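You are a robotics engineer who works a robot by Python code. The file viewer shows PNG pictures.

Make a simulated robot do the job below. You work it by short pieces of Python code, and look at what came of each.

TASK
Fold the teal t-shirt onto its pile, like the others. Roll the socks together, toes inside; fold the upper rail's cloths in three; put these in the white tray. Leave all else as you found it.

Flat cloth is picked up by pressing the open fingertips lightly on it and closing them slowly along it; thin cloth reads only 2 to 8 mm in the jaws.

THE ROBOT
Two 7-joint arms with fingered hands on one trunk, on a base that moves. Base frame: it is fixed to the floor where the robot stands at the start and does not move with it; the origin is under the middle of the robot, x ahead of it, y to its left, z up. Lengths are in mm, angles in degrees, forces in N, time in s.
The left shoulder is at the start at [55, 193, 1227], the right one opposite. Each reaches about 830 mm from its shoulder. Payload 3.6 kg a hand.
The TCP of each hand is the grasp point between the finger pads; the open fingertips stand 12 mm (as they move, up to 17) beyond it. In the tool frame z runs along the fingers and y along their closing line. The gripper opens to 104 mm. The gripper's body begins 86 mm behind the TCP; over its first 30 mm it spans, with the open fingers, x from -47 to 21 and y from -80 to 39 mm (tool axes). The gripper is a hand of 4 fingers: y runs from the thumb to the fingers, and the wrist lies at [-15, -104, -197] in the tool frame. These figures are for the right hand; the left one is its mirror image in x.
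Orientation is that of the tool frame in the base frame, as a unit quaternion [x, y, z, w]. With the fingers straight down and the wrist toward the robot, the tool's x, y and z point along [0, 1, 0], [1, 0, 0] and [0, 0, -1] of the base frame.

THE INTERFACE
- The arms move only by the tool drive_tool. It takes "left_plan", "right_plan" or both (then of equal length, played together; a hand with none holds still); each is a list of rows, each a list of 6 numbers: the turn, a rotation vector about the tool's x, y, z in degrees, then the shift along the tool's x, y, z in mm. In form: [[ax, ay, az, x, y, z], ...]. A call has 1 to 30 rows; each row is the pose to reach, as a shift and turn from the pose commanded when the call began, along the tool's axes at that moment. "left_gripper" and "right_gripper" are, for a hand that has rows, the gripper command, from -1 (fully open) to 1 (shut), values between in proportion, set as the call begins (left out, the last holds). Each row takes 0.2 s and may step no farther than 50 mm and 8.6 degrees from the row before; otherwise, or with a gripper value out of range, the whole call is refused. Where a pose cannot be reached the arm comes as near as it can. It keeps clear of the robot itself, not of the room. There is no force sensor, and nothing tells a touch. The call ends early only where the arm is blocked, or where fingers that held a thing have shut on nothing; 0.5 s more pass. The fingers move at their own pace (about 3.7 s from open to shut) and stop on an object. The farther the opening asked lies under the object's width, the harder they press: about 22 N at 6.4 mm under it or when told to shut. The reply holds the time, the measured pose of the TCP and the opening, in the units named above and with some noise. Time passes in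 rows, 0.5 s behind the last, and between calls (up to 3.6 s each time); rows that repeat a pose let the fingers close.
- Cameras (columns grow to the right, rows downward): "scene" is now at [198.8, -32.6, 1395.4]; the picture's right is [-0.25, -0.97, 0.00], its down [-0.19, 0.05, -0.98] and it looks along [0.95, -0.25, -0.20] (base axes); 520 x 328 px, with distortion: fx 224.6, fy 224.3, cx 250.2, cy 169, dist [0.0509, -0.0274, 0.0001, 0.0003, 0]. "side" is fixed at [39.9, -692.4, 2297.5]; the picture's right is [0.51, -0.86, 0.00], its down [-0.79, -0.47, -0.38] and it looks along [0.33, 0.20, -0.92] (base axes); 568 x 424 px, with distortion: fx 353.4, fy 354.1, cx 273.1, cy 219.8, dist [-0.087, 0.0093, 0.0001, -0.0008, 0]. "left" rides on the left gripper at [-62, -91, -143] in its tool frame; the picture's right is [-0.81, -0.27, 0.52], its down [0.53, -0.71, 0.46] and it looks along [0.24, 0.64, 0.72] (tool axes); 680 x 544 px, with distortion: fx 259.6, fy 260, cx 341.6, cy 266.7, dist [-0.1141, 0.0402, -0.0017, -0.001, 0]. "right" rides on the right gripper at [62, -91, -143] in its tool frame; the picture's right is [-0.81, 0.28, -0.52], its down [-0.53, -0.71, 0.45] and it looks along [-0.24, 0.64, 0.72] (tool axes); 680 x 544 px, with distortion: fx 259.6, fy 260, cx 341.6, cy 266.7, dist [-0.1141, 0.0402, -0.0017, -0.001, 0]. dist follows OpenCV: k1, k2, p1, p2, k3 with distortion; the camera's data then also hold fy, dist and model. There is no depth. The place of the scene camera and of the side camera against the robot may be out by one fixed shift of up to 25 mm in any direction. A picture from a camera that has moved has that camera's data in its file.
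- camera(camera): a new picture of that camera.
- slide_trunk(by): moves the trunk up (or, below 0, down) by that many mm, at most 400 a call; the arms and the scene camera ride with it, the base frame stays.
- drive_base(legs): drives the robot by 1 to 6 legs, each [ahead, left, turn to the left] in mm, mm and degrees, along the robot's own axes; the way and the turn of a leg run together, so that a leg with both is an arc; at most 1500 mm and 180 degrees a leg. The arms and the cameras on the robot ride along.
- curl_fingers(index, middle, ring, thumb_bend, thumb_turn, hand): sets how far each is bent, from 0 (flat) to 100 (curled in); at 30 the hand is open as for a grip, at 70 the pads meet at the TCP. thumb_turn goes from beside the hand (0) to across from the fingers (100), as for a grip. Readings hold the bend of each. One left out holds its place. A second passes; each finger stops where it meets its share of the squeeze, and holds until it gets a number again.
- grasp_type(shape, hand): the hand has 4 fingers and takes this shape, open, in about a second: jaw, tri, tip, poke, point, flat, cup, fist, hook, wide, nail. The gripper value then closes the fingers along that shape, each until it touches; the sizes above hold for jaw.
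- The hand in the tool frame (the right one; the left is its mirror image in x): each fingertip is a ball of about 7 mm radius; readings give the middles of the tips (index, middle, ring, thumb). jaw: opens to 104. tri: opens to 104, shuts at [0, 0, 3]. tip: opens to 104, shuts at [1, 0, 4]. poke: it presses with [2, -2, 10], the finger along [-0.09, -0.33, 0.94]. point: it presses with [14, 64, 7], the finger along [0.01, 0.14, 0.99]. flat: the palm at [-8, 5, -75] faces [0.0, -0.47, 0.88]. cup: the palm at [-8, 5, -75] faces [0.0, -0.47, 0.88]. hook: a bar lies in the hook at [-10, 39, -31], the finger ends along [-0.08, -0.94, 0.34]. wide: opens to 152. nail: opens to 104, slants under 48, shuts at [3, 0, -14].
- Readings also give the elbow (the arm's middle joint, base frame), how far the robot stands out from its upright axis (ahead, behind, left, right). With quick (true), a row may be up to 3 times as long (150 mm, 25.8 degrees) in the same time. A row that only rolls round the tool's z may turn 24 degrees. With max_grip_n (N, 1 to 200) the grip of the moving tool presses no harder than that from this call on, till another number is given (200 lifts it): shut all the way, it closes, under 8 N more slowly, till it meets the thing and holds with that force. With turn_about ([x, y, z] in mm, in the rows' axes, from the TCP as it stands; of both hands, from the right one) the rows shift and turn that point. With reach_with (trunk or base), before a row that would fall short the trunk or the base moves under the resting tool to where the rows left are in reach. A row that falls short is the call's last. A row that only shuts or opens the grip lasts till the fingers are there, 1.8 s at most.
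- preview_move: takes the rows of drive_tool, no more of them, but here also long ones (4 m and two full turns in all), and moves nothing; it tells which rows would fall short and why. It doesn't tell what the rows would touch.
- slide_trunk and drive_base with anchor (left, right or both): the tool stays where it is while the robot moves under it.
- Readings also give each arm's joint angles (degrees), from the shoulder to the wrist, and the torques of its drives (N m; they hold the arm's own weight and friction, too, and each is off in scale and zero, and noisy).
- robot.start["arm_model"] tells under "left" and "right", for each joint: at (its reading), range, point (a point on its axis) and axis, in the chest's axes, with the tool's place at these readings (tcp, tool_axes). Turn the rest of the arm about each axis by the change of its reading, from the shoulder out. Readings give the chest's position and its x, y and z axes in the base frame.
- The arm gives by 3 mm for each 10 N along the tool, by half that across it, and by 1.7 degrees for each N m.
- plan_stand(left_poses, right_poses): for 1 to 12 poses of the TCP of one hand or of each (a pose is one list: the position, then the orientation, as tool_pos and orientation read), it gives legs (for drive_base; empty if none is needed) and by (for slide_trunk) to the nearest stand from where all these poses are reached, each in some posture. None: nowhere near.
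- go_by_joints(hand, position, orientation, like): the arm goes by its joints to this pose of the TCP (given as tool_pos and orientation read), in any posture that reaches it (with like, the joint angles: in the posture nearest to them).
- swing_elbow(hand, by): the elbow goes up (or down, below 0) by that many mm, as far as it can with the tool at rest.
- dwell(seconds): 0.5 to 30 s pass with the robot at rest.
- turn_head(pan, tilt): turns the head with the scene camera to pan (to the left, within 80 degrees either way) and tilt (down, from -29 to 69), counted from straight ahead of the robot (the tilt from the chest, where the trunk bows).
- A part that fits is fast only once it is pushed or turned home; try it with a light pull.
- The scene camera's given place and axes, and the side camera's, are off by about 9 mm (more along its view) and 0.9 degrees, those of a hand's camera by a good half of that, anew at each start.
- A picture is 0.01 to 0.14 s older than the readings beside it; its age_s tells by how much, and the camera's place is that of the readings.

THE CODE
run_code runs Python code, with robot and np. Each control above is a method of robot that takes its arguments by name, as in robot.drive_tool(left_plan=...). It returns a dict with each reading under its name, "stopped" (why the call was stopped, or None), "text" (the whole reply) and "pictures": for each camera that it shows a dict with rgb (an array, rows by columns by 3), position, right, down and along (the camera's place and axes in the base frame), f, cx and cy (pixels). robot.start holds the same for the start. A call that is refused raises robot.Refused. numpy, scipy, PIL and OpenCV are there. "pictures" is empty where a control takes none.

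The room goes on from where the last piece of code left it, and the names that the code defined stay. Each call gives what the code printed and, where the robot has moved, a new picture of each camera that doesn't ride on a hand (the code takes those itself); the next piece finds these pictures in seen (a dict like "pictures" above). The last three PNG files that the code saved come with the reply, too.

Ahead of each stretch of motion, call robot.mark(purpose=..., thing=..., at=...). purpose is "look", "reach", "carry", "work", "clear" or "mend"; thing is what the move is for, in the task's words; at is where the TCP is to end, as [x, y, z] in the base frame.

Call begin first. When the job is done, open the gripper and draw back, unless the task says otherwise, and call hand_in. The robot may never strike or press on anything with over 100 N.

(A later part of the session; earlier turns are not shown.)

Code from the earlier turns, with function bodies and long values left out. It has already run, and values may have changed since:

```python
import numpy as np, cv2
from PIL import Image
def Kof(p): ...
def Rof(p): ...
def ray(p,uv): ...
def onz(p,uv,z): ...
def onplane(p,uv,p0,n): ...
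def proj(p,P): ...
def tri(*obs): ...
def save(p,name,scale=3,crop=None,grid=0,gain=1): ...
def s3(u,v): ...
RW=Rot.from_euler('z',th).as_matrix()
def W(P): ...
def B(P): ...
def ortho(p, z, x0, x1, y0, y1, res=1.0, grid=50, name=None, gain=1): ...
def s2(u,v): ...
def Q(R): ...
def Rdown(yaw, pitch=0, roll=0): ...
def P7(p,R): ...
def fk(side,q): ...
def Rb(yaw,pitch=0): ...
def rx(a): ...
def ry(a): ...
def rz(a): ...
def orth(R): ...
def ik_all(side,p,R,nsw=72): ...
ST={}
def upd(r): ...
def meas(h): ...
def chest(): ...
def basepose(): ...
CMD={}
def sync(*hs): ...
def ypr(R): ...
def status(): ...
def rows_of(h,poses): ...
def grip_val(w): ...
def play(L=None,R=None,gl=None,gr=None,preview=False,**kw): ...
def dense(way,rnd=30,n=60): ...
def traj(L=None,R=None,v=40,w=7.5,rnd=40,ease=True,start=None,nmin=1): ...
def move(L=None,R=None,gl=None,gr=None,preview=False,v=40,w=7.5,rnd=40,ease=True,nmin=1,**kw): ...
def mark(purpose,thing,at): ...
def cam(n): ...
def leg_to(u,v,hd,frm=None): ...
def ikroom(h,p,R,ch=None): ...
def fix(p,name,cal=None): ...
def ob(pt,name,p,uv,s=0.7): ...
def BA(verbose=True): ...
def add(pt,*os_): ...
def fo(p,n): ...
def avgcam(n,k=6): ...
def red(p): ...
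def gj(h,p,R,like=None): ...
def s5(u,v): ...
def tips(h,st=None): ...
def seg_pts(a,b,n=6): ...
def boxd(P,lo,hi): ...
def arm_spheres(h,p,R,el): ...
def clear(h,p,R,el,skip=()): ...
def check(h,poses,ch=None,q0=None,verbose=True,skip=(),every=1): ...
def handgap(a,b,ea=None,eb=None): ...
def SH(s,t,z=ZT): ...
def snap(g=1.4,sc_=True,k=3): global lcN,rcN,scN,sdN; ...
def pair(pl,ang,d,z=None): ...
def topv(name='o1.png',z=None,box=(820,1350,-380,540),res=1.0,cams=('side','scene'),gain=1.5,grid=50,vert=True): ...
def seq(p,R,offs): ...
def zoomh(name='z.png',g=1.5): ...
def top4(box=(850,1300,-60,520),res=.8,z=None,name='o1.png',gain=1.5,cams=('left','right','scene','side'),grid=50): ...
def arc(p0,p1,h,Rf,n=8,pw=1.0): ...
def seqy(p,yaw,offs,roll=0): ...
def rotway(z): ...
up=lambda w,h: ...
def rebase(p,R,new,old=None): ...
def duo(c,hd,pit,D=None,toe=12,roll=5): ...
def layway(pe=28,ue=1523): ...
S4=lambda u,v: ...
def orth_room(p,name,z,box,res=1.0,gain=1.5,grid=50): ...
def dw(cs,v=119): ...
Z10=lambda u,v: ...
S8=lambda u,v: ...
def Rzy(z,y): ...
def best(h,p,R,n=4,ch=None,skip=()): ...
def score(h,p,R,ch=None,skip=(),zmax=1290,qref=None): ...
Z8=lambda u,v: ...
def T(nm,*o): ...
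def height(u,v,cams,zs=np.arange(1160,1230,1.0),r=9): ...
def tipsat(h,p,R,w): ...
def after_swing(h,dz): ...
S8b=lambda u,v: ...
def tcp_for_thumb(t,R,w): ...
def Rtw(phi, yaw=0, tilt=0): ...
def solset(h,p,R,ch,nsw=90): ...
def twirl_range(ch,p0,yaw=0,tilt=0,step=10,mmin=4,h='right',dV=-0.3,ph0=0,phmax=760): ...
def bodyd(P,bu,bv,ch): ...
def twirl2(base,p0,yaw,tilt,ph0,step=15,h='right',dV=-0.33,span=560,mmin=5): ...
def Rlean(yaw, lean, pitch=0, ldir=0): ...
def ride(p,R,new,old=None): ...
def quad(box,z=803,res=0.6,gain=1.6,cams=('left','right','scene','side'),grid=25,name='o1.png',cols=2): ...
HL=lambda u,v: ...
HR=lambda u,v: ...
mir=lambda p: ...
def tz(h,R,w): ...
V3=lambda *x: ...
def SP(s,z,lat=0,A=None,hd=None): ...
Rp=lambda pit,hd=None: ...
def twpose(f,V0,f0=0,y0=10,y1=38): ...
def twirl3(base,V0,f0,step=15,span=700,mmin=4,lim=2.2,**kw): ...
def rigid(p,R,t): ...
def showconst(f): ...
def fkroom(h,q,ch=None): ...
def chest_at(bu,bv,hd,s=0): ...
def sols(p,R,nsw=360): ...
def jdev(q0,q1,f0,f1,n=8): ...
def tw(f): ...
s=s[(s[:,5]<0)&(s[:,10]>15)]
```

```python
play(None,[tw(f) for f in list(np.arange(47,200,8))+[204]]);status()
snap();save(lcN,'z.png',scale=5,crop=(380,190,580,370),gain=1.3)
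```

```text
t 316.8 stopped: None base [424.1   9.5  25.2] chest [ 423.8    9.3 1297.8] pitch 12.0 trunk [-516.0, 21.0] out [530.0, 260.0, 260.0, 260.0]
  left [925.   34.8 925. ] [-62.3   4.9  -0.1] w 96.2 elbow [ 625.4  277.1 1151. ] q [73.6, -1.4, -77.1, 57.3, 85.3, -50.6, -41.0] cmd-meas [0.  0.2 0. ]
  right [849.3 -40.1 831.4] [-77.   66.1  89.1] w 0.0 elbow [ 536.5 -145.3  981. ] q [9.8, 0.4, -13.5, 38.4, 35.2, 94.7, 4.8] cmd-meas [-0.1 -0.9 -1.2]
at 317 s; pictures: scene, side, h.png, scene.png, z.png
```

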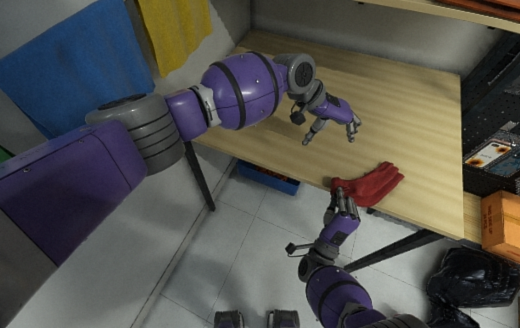

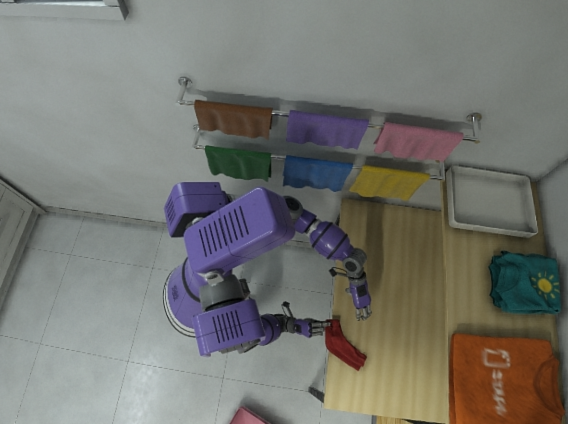

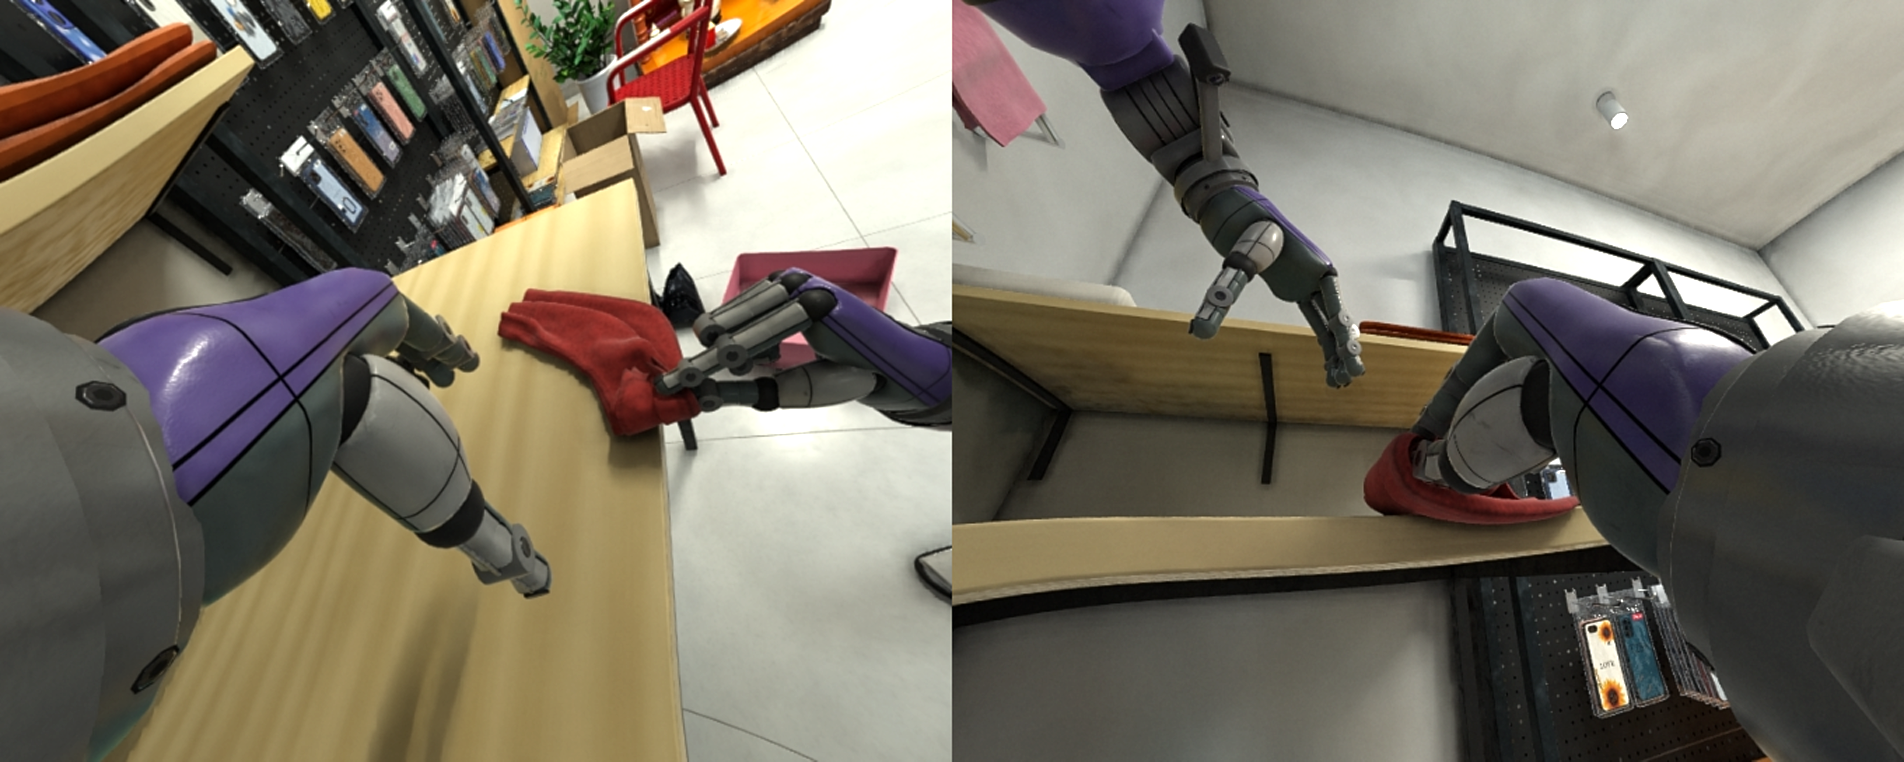

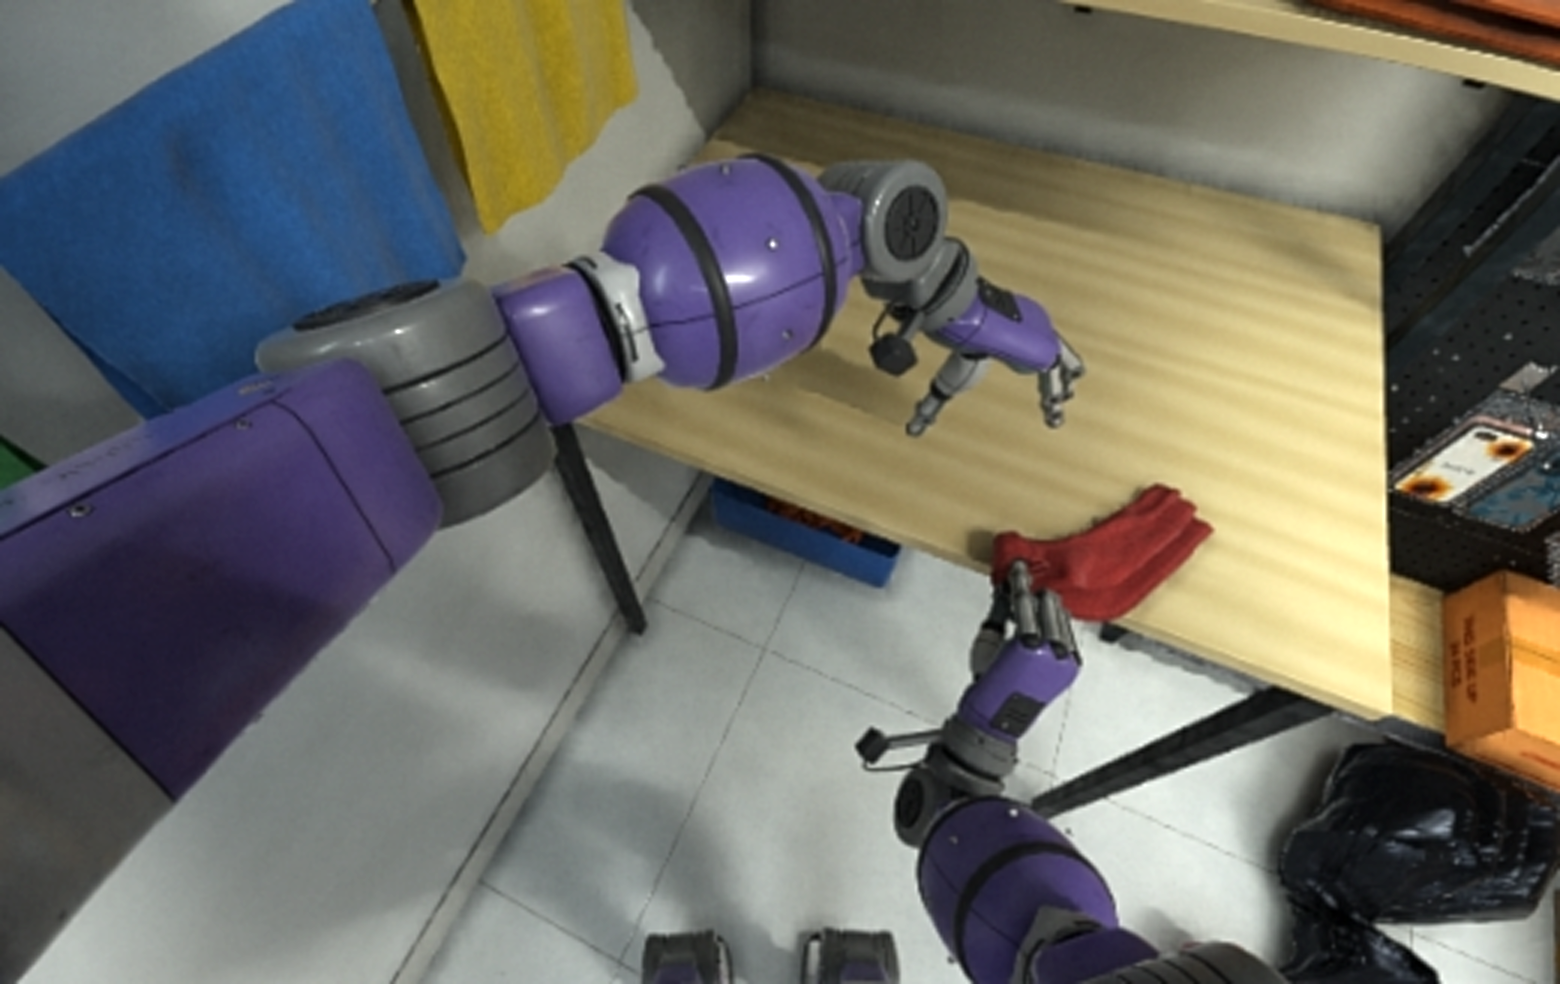

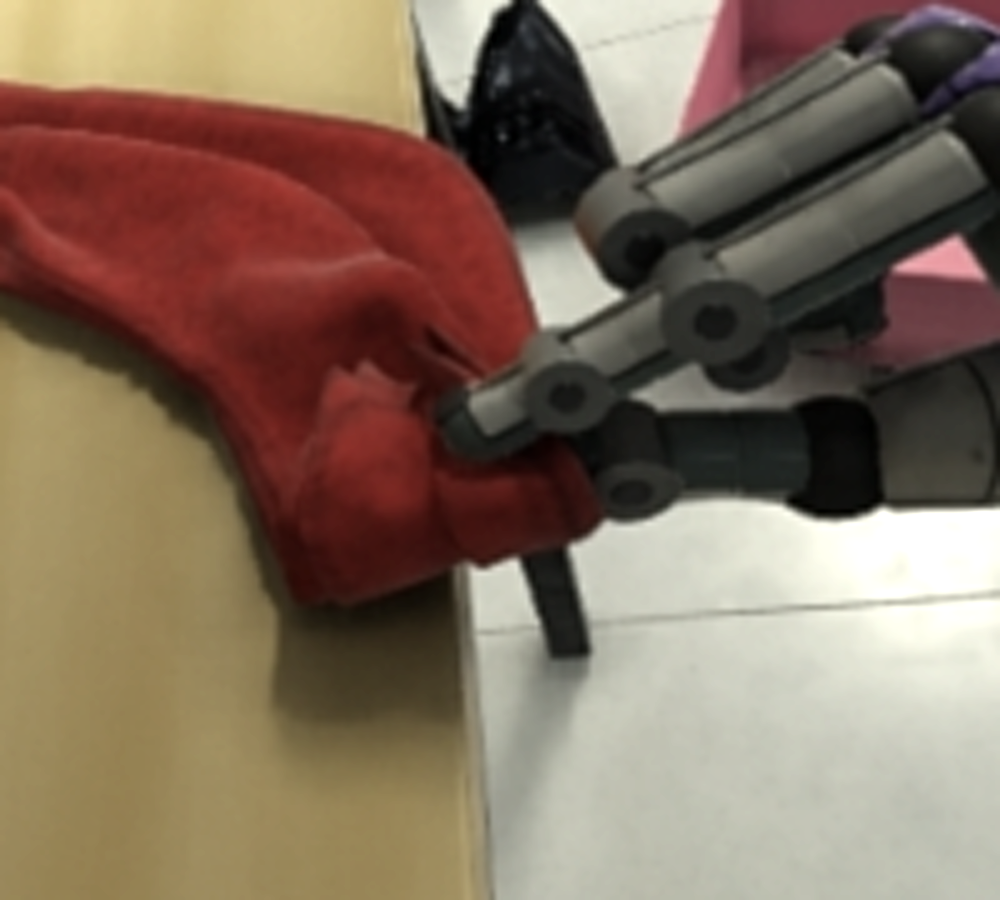

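```python
def tw(f):
    V=np.interp(f,[0,90,180,204,270,360,490],[-6,-18,-34,-39.3,-57,-84,-112])
    z=np.interp(f,[0,45,90,180,270,360,490],[801,815,821,826,827,828,831])
    U=np.interp(f,[0,204,360,490],[848.5,849,851,849]);yaw=np.interp(f,[0,204,270,490],[10,12.3,15,36])
    R=Rtw(f,yaw)
    return V3(U,V,z)+R[:,1]*np.interp(f,[0,60],[0,4]),R
play(None,[tw(f) for f in np.arange(210,491,10)],preview=True)
play(None,[tw(f) for f in list(np.arange(208,353,8))+[356]]);status()
snap();save(lcN,'z.png',scale=5,crop=(340,160,560,340),gain=1.3)
quad((780,1080,-280,100),z=803,res=0.6)
```

```text
every row is in reach
right fingertips at the last pose, as now bent (base frame): [[232.0, -822.0, 835.0], [172.0, -799.0, 840.0], [160.0, -805.0, 851.0], [225.0, -833.0, 831.0]]
t 321.2 stopped: None base [424.1   9.5  25.2] chest [ 423.3    9.1 1298.5] pitch 11.9 trunk [-516.0, 21.0] out [530.0, 260.0, 260.0, 420.0]
  left [925.   35.2 924.9] [-62.3   4.9  -0.1] w 96.2 elbow [ 625.   276.2 1152. ] q [73.4, -1.4, -77.1, 57.0, 85.4, -50.6, -41.3] cmd-meas [-0.  -0.2  0.1]
  right [851.1 -82.  825.1] [-69.4 -86.   87.3] w 0.0 elbow [ 485.5 -339.7 1042. ] q [-17.8, 30.1, -16.7, 110.3, 149.2, 33.0, 56.7] cmd-meas [-0.  -1.1 -1.1]
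at 321 s; pictures: scene, side, scene.png, z.png, o1.png
```

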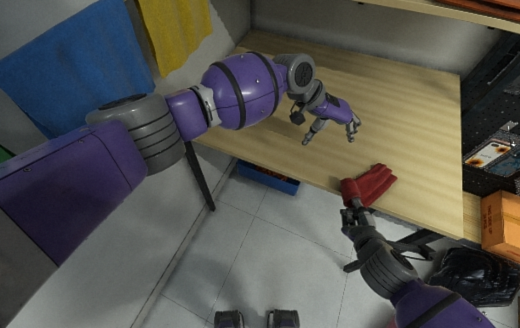

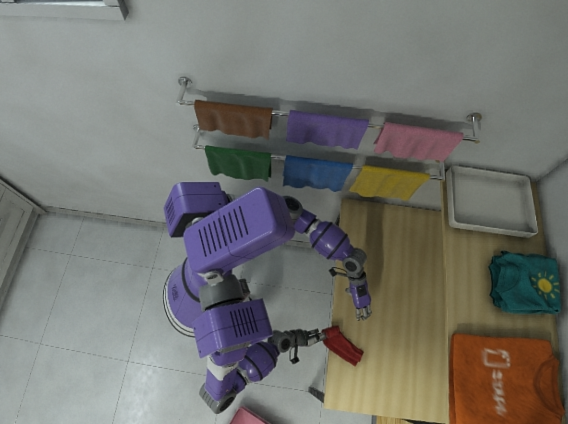

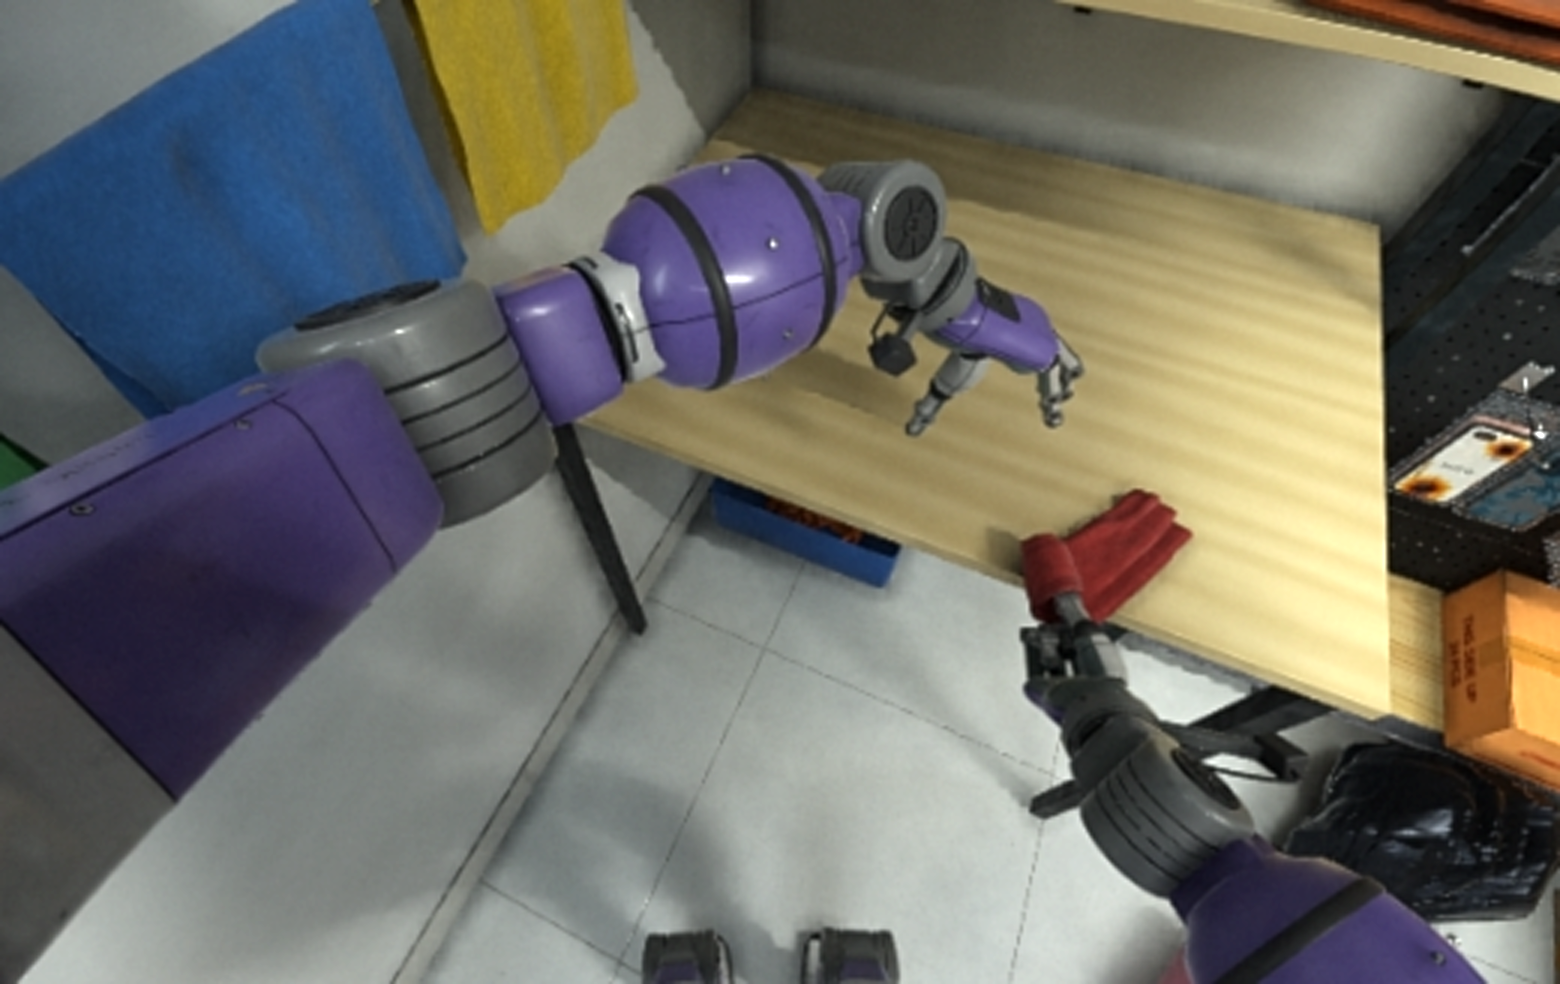

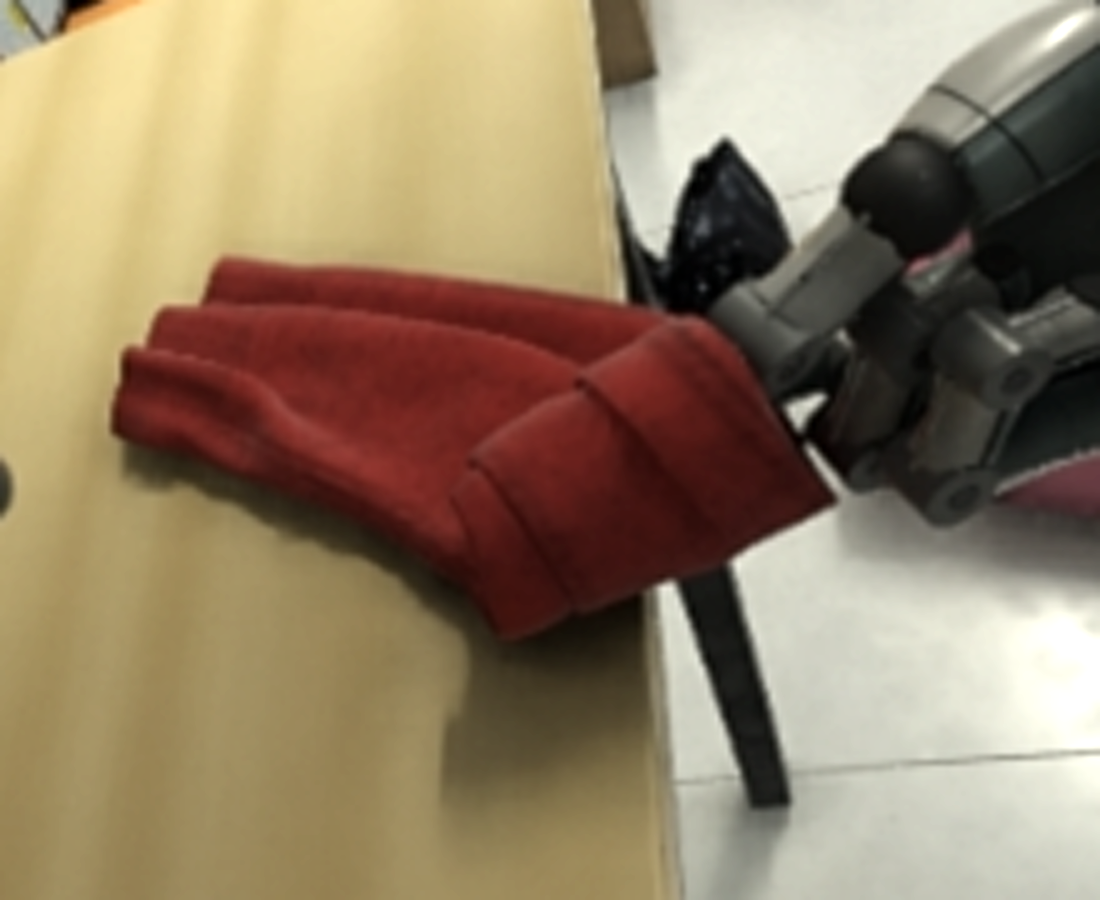

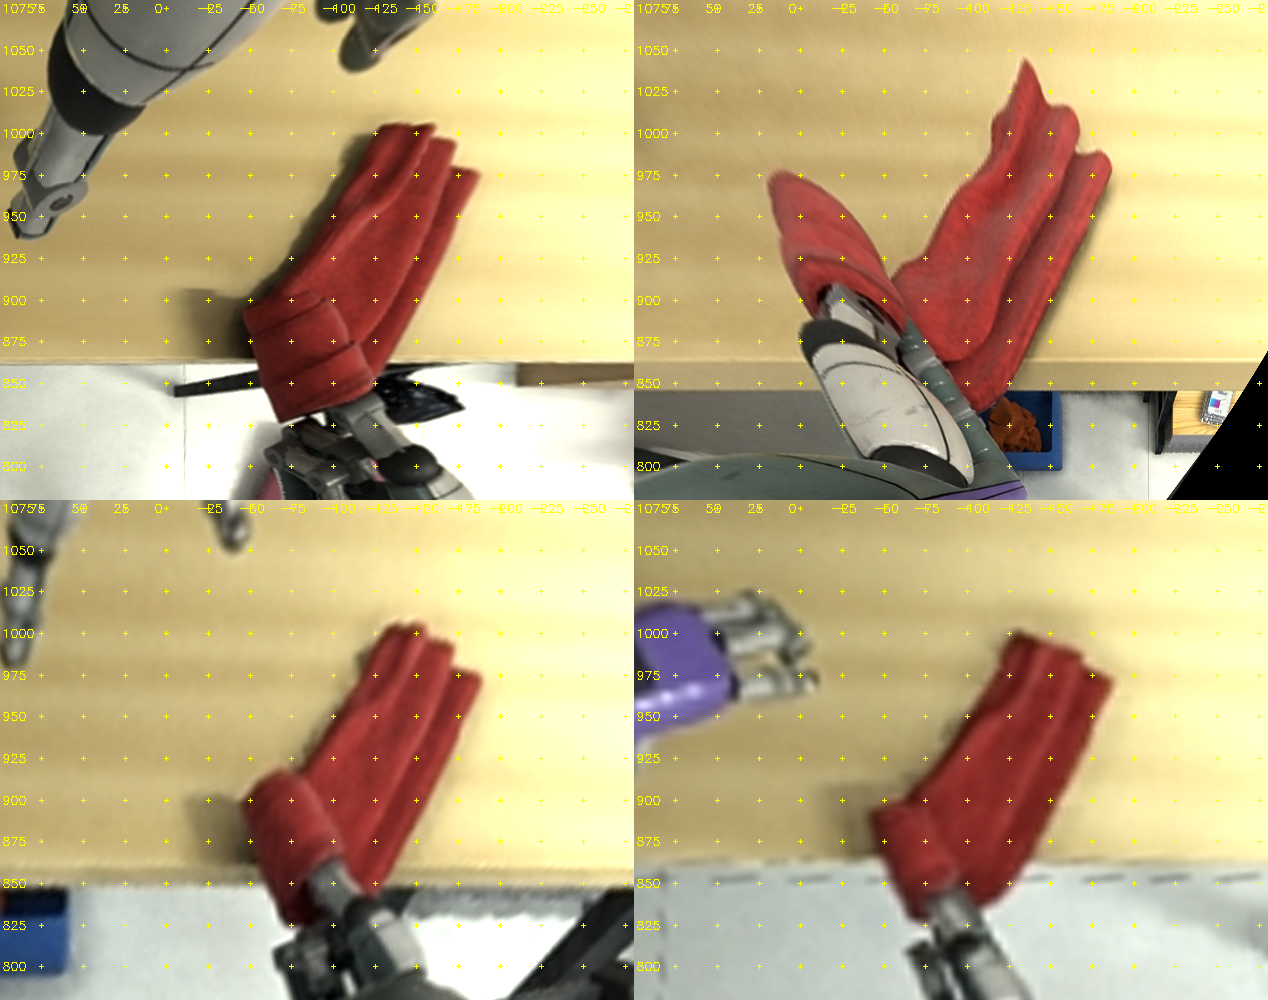

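```python
print(Rtw(0,20,10)[:,2])
p0_=CMD['right'][0]
def lifted(P1,yaw1,tilt1,fend=520,yaw2=None):
    way=[(p0_+(V3(*P1)-p0_)*t,Rtw(356,23.2+(yaw1-23.2)*t,tilt1*t)) for t in(.25,.5,.75,1)]
    y2=yaw1 if yaw2 is None else yaw2
    return way+[(V3(*P1),Rtw(f,yaw1+(y2-yaw1)*(f-356)/(fend-356),tilt1)) for f in np.arange(364,fend+1,8)]
sgn=np.sign(Rtw(0,20,10)[2,2])
import re
for P1 in[(870,-60,960),(900,-60,960),(850,-20,960),(900,-20,950),(870,-100,960)]:
  for yaw1,tl in((25,10),(35,10),(45,10),(35,0)):
    Pp=lifted(P1,yaw1,sgn*tl)
    t=robot.preview_move(right_plan=rows_of('right',Pp))['text'].split('\n')[0]
    m=re.search(r'row (\d+)',t); print(P1,yaw1,tl,'ok' if not m else (356+8*(int(m.group(1))-4),t[t.find('('):][:70]))
```

```text
[ 0.9  0.3 -0.2]
(870, -60, 960) 25 10 (516, '(row 24: joint 5, 7 at its end (1 is at the shoulder); short by 2.0 mm')
(870, -60, 960) 35 10 (508, '(row 23: joint 5, 7 at its end (1 is at the shoulder); short by 2.0 mm')
(870, -60, 960) 45 10 (500, '(row 22: joint 5, 7 at its end (1 is at the shoulder); short by 1.0 mm')
(870, -60, 960) 35 0 (500, '(row 22: joint 5, 7 at its end (1 is at the shoulder); short by 1.0 mm')
(900, -60, 960) 25 10 (516, '(row 24: joint 5, 7 at its end (1 is at the shoulder); short by 2.0 mm')
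(900, -60, 960) 35 10 (508, '(row 23: joint 5, 7 at its end (1 is at the shoulder); short by 2.0 mm')
(900, -60, 960) 45 10 (500, '(row 22: joint 5, 7 at its end (1 is at the shoulder); short by 1.0 mm')
(900, -60, 960) 35 0 (500, '(row 22: joint 5, 7 at its end (1 is at the shoulder); short by 2.0 mm')
(850, -20, 960) 25 10 ok
(850, -20, 960) 35 10 (508, '(row 23: joint 5, 7 at its end (1 is at the shoulder); short by 1.0 mm')
(850, -20, 960) 45 10 (508, '(row 23: joint 5, 7 at its end (1 is at the shoulder); short by 1.0 mm')
(850, -20, 960) 35 0 (508, '(row 23: joint 5, 7 at its end (1 is at the shoulder); short by 2.0 mm')
(900, -20, 950) 25 10 (516, '(row 24: joint 5, 7 at its end (1 is at the shoulder); short by 1.0 mm')
(900, -20, 950) 35 10 (508, '(row 23: joint 5, 7 at its end (1 is at the shoulder); short by 2.0 mm')
(900, -20, 950) 45 10 (500, '(row 22: joint 5, 7 at its end (1 is at the shoulder); short by 1.0 mm')
(900, -20, 950) 35 0 (500, '(row 22: joint 5, 7 at its end (1 is at the shoulder); short by 1.0 mm')
(870, -100, 960) 25 10 (508, '(row 23: joint 5, 7 at its end (1 is at the shoulder); short by 1.0 mm')
(870, -100, 960) 35 10 (500, '(row 22: joint 5, 7 at its end (1 is at the shoulder); short by 2.0 mm')
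(870, -100, 960) 45 10 (500, '(row 22: joint 5, 7 at its end (1 is at the shoulder); short by 2.0 mm')
(870, -100, 960) 35 0 (492, '(row 21: joint 5, 7 at its end (1 is at the shoulder); short by 1.0 mm')
at 321 s; pictures: scene, side
```

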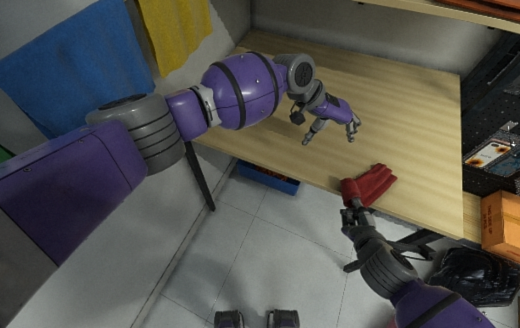

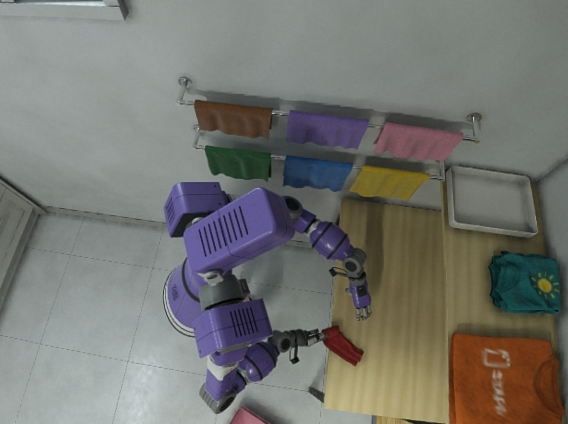

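```python
P1=V3(858,-88,965)
mark('work','socks',P1)
move(None,[(P1,Rtw(356,25,-10))],v=20);status()
snap();save(lcN,'z.png',scale=3,crop=(340,60,680,360),gain=1.3)
```

```text
t 323.4 stopped: None base [424.1   9.5  25.2] chest [ 423.2    9.  1298.5] pitch 11.8 trunk [-516.0, 21.0] out [530.0, 260.0, 260.0, 460.0]
  left [925.   35.1 924.9] [-62.3   4.9  -0.1] w 96.2 elbow [ 625.   276.2 1152. ] q [73.4, -1.4, -77.1, 57.0, 85.4, -50.6, -41.3] cmd-meas [ 0.  -0.1  0.1]
  right [858.  -87.5 966.5] [  4.1 -79.4 159.3] w 0.0 elbow [ 487.4 -387.1 1085. ] q [-26.7, 39.1, -8.0, 133.1, 152.1, 38.7, 57.0] cmd-meas [-0.  -0.5 -1.5]
at 324 s; pictures: scene, side, h.png, scene.png, z.png
```

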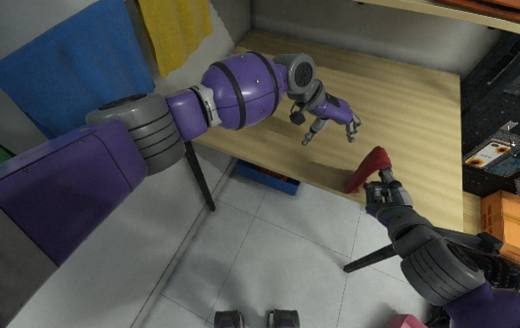

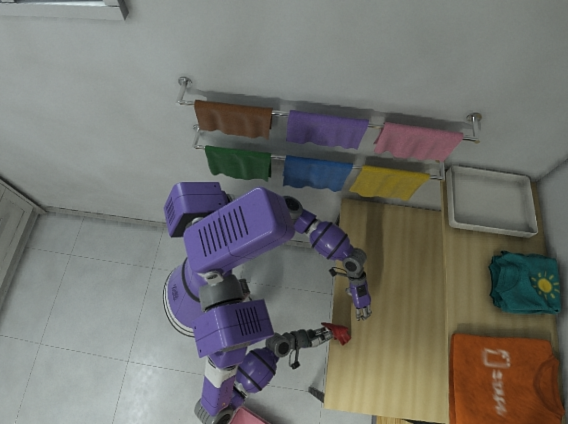

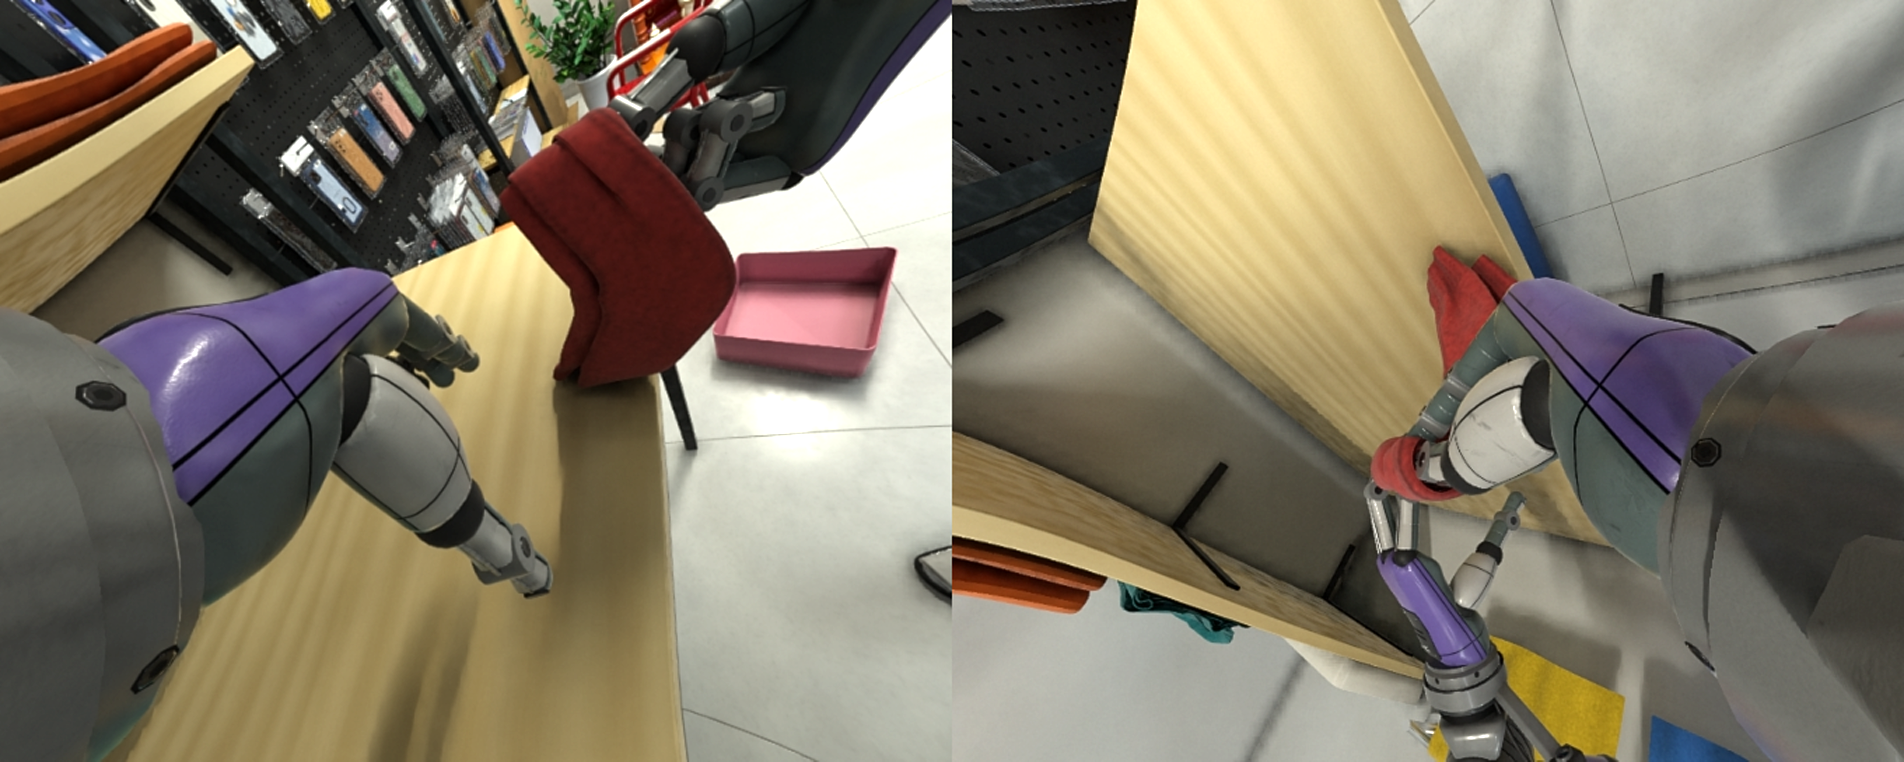

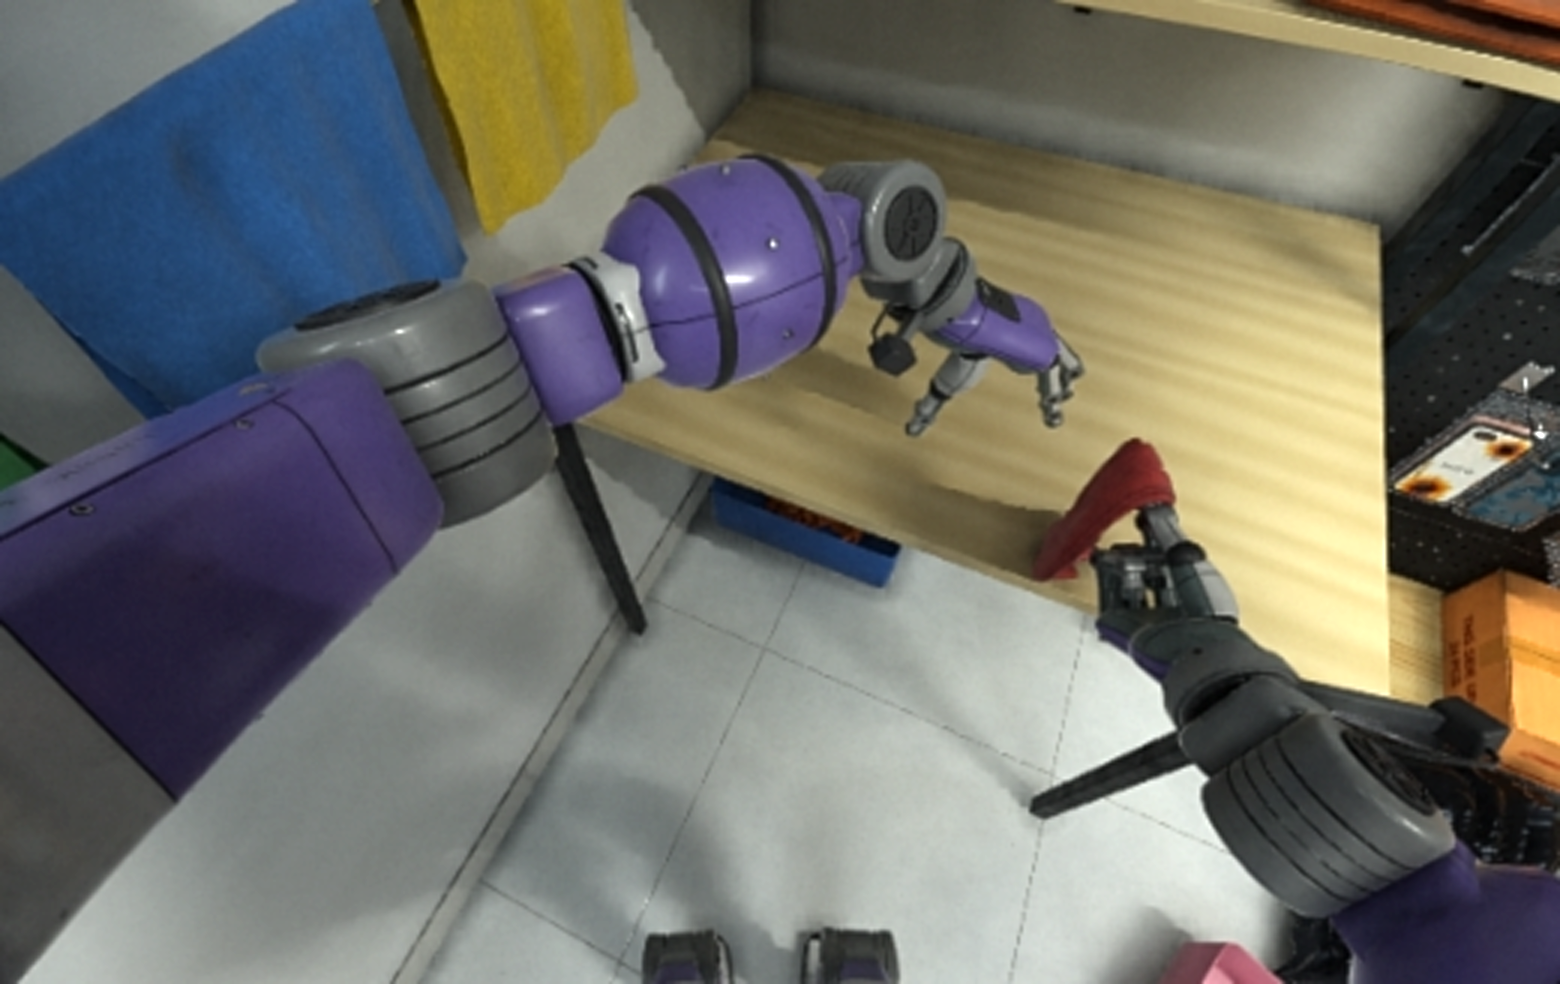

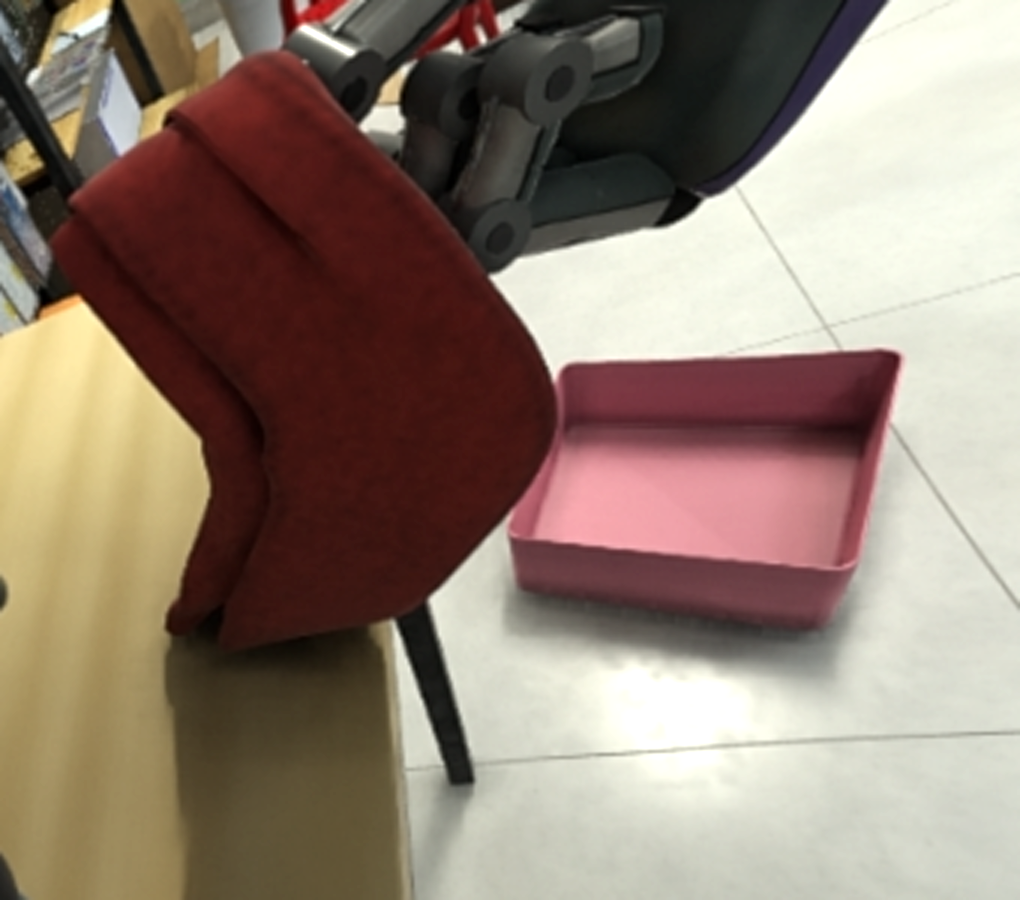

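```python
def planeview(p,o,ex,ey,xr,yr,res=0.4,gain=1.8,grid=20):
    xs=np.arange(xr[0],xr[1],res);ys=np.arange(yr[1],yr[0],-res)
    X,Y=np.meshgrid(xs,ys);P=np.array(o)+X[...,None]*np.array(ex)+Y[...,None]*np.array(ey)
    Pb=P.reshape(-1,3)@RW.T
    uv=proj(p,Pb).reshape(X.shape+(2,)).astype(np.float32)
    im=cv2.remap(p['rgb'],uv[...,0],uv[...,1],cv2.INTER_CUBIC);im=np.clip(im.astype(float)*gain,0,255).astype(np.uint8)
    for x in np.arange(np.ceil(xr[0]/grid)*grid,xr[1],grid):
        cv2.putText(im,str(int(x)),(int((x-xr[0])/res)-10,12),0,.4,(255,255,0),1)
        for y in np.arange(np.ceil(yr[0]/grid)*grid,yr[1],grid): cv2.circle(im,(int((x-xr[0])/res),int((yr[1]-y)/res)),1,(255,255,0),-1)
    for y in np.arange(np.ceil(yr[0]/grid)*grid,yr[1],grid): cv2.putText(im,str(int(y)),(2,int((yr[1]-y)/res)+4),0,.4,(255,255,0),1)
    return im
print(B(V3(1,0,0)),RW@V3(1,0,0))
ax=V3(np.cos(np.radians(25)),np.sin(np.radians(25)),0);lf=V3(-ax[1],ax[0],0)
p=fix(avgcam('left',6),'left')
Image.fromarray(planeview(p,meas('right')[0]+17*lf,ax,[0,0,1],(-100,120),(-190,60),res=0.3)).save('z.png')
print(W(p['position']))
```

```text
[ 0.4 -0.9  0. ] [ 0.4 -0.9  0. ]
[ 828.5   94.8 1053.8]
at 324 s; pictures: z.png
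```

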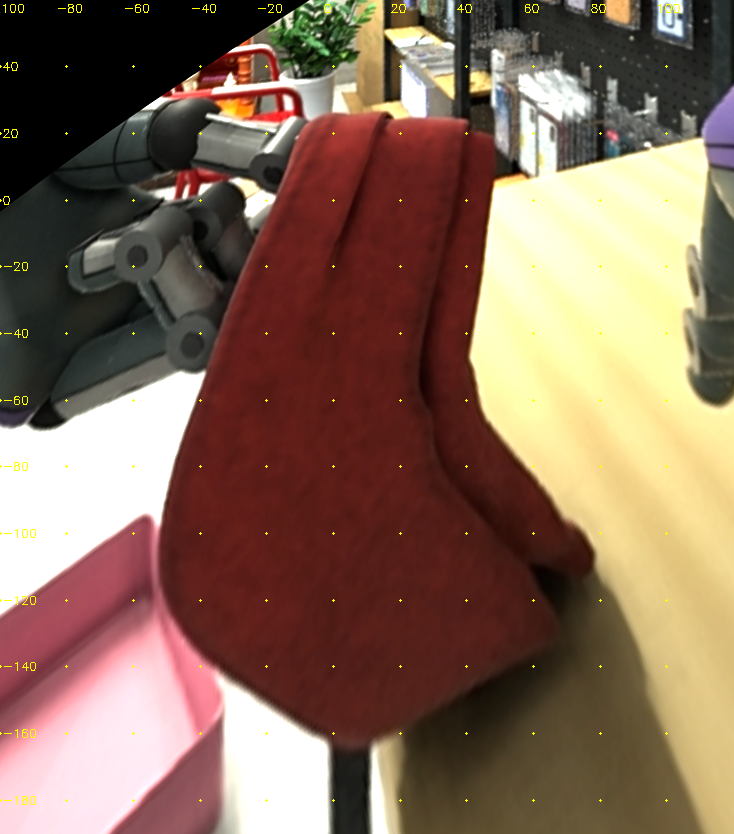

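```python
def tw2(f):
    tl=np.interp(f,[356,385,450,508],[-10,3,3,-11])
    return V3(858,-88,965)+V3(0,12,-8)*np.clip((f-356)/152,0,1),Rtw(f,25-3*np.clip((f-356)/152,0,1),tl)
way=[tw2(f) for f in np.linspace(356,508,20)[1:]]
L,R=traj(None,way,w=8.2,rnd=0);print(len(R))
t=robot.preview_move(right_plan=rows_of('right',R))['text'].split('\n')[0];print(t)
if 'every row' in t:
    play(None,R);status();snap();save(lcN,'z.png',scale=3,crop=(340,60,680,360),gain=1.3)
```

```text
21
every row is in reach
t 328.3 stopped: None base [424.1   9.5  25.2] chest [ 423.9    9.2 1297.7] pitch 12.0 trunk [-516.0, 21.0] out [530.0, 260.0, 260.0, 380.0]
  left [925.2  35.4 925. ] [-62.3   4.9  -0.1] w 96.2 elbow [ 625.4  277.1 1151. ] q [73.7, -1.3, -77.1, 57.3, 85.3, -50.7, -41.1] cmd-meas [-0.2 -0.4  0. ]
  right [857.8 -75.  957.3] [ 128.7   56.5 -109.7] w 0.0 elbow [ 474.1 -237.4  995. ] q [-8.0, 8.4, 13.2, 81.0, 165.1, -75.5, 171.3] cmd-meas [ 0.2 -1.  -0.3]
at 328 s; pictures: scene, side, h.png, scene.png, z.png
```

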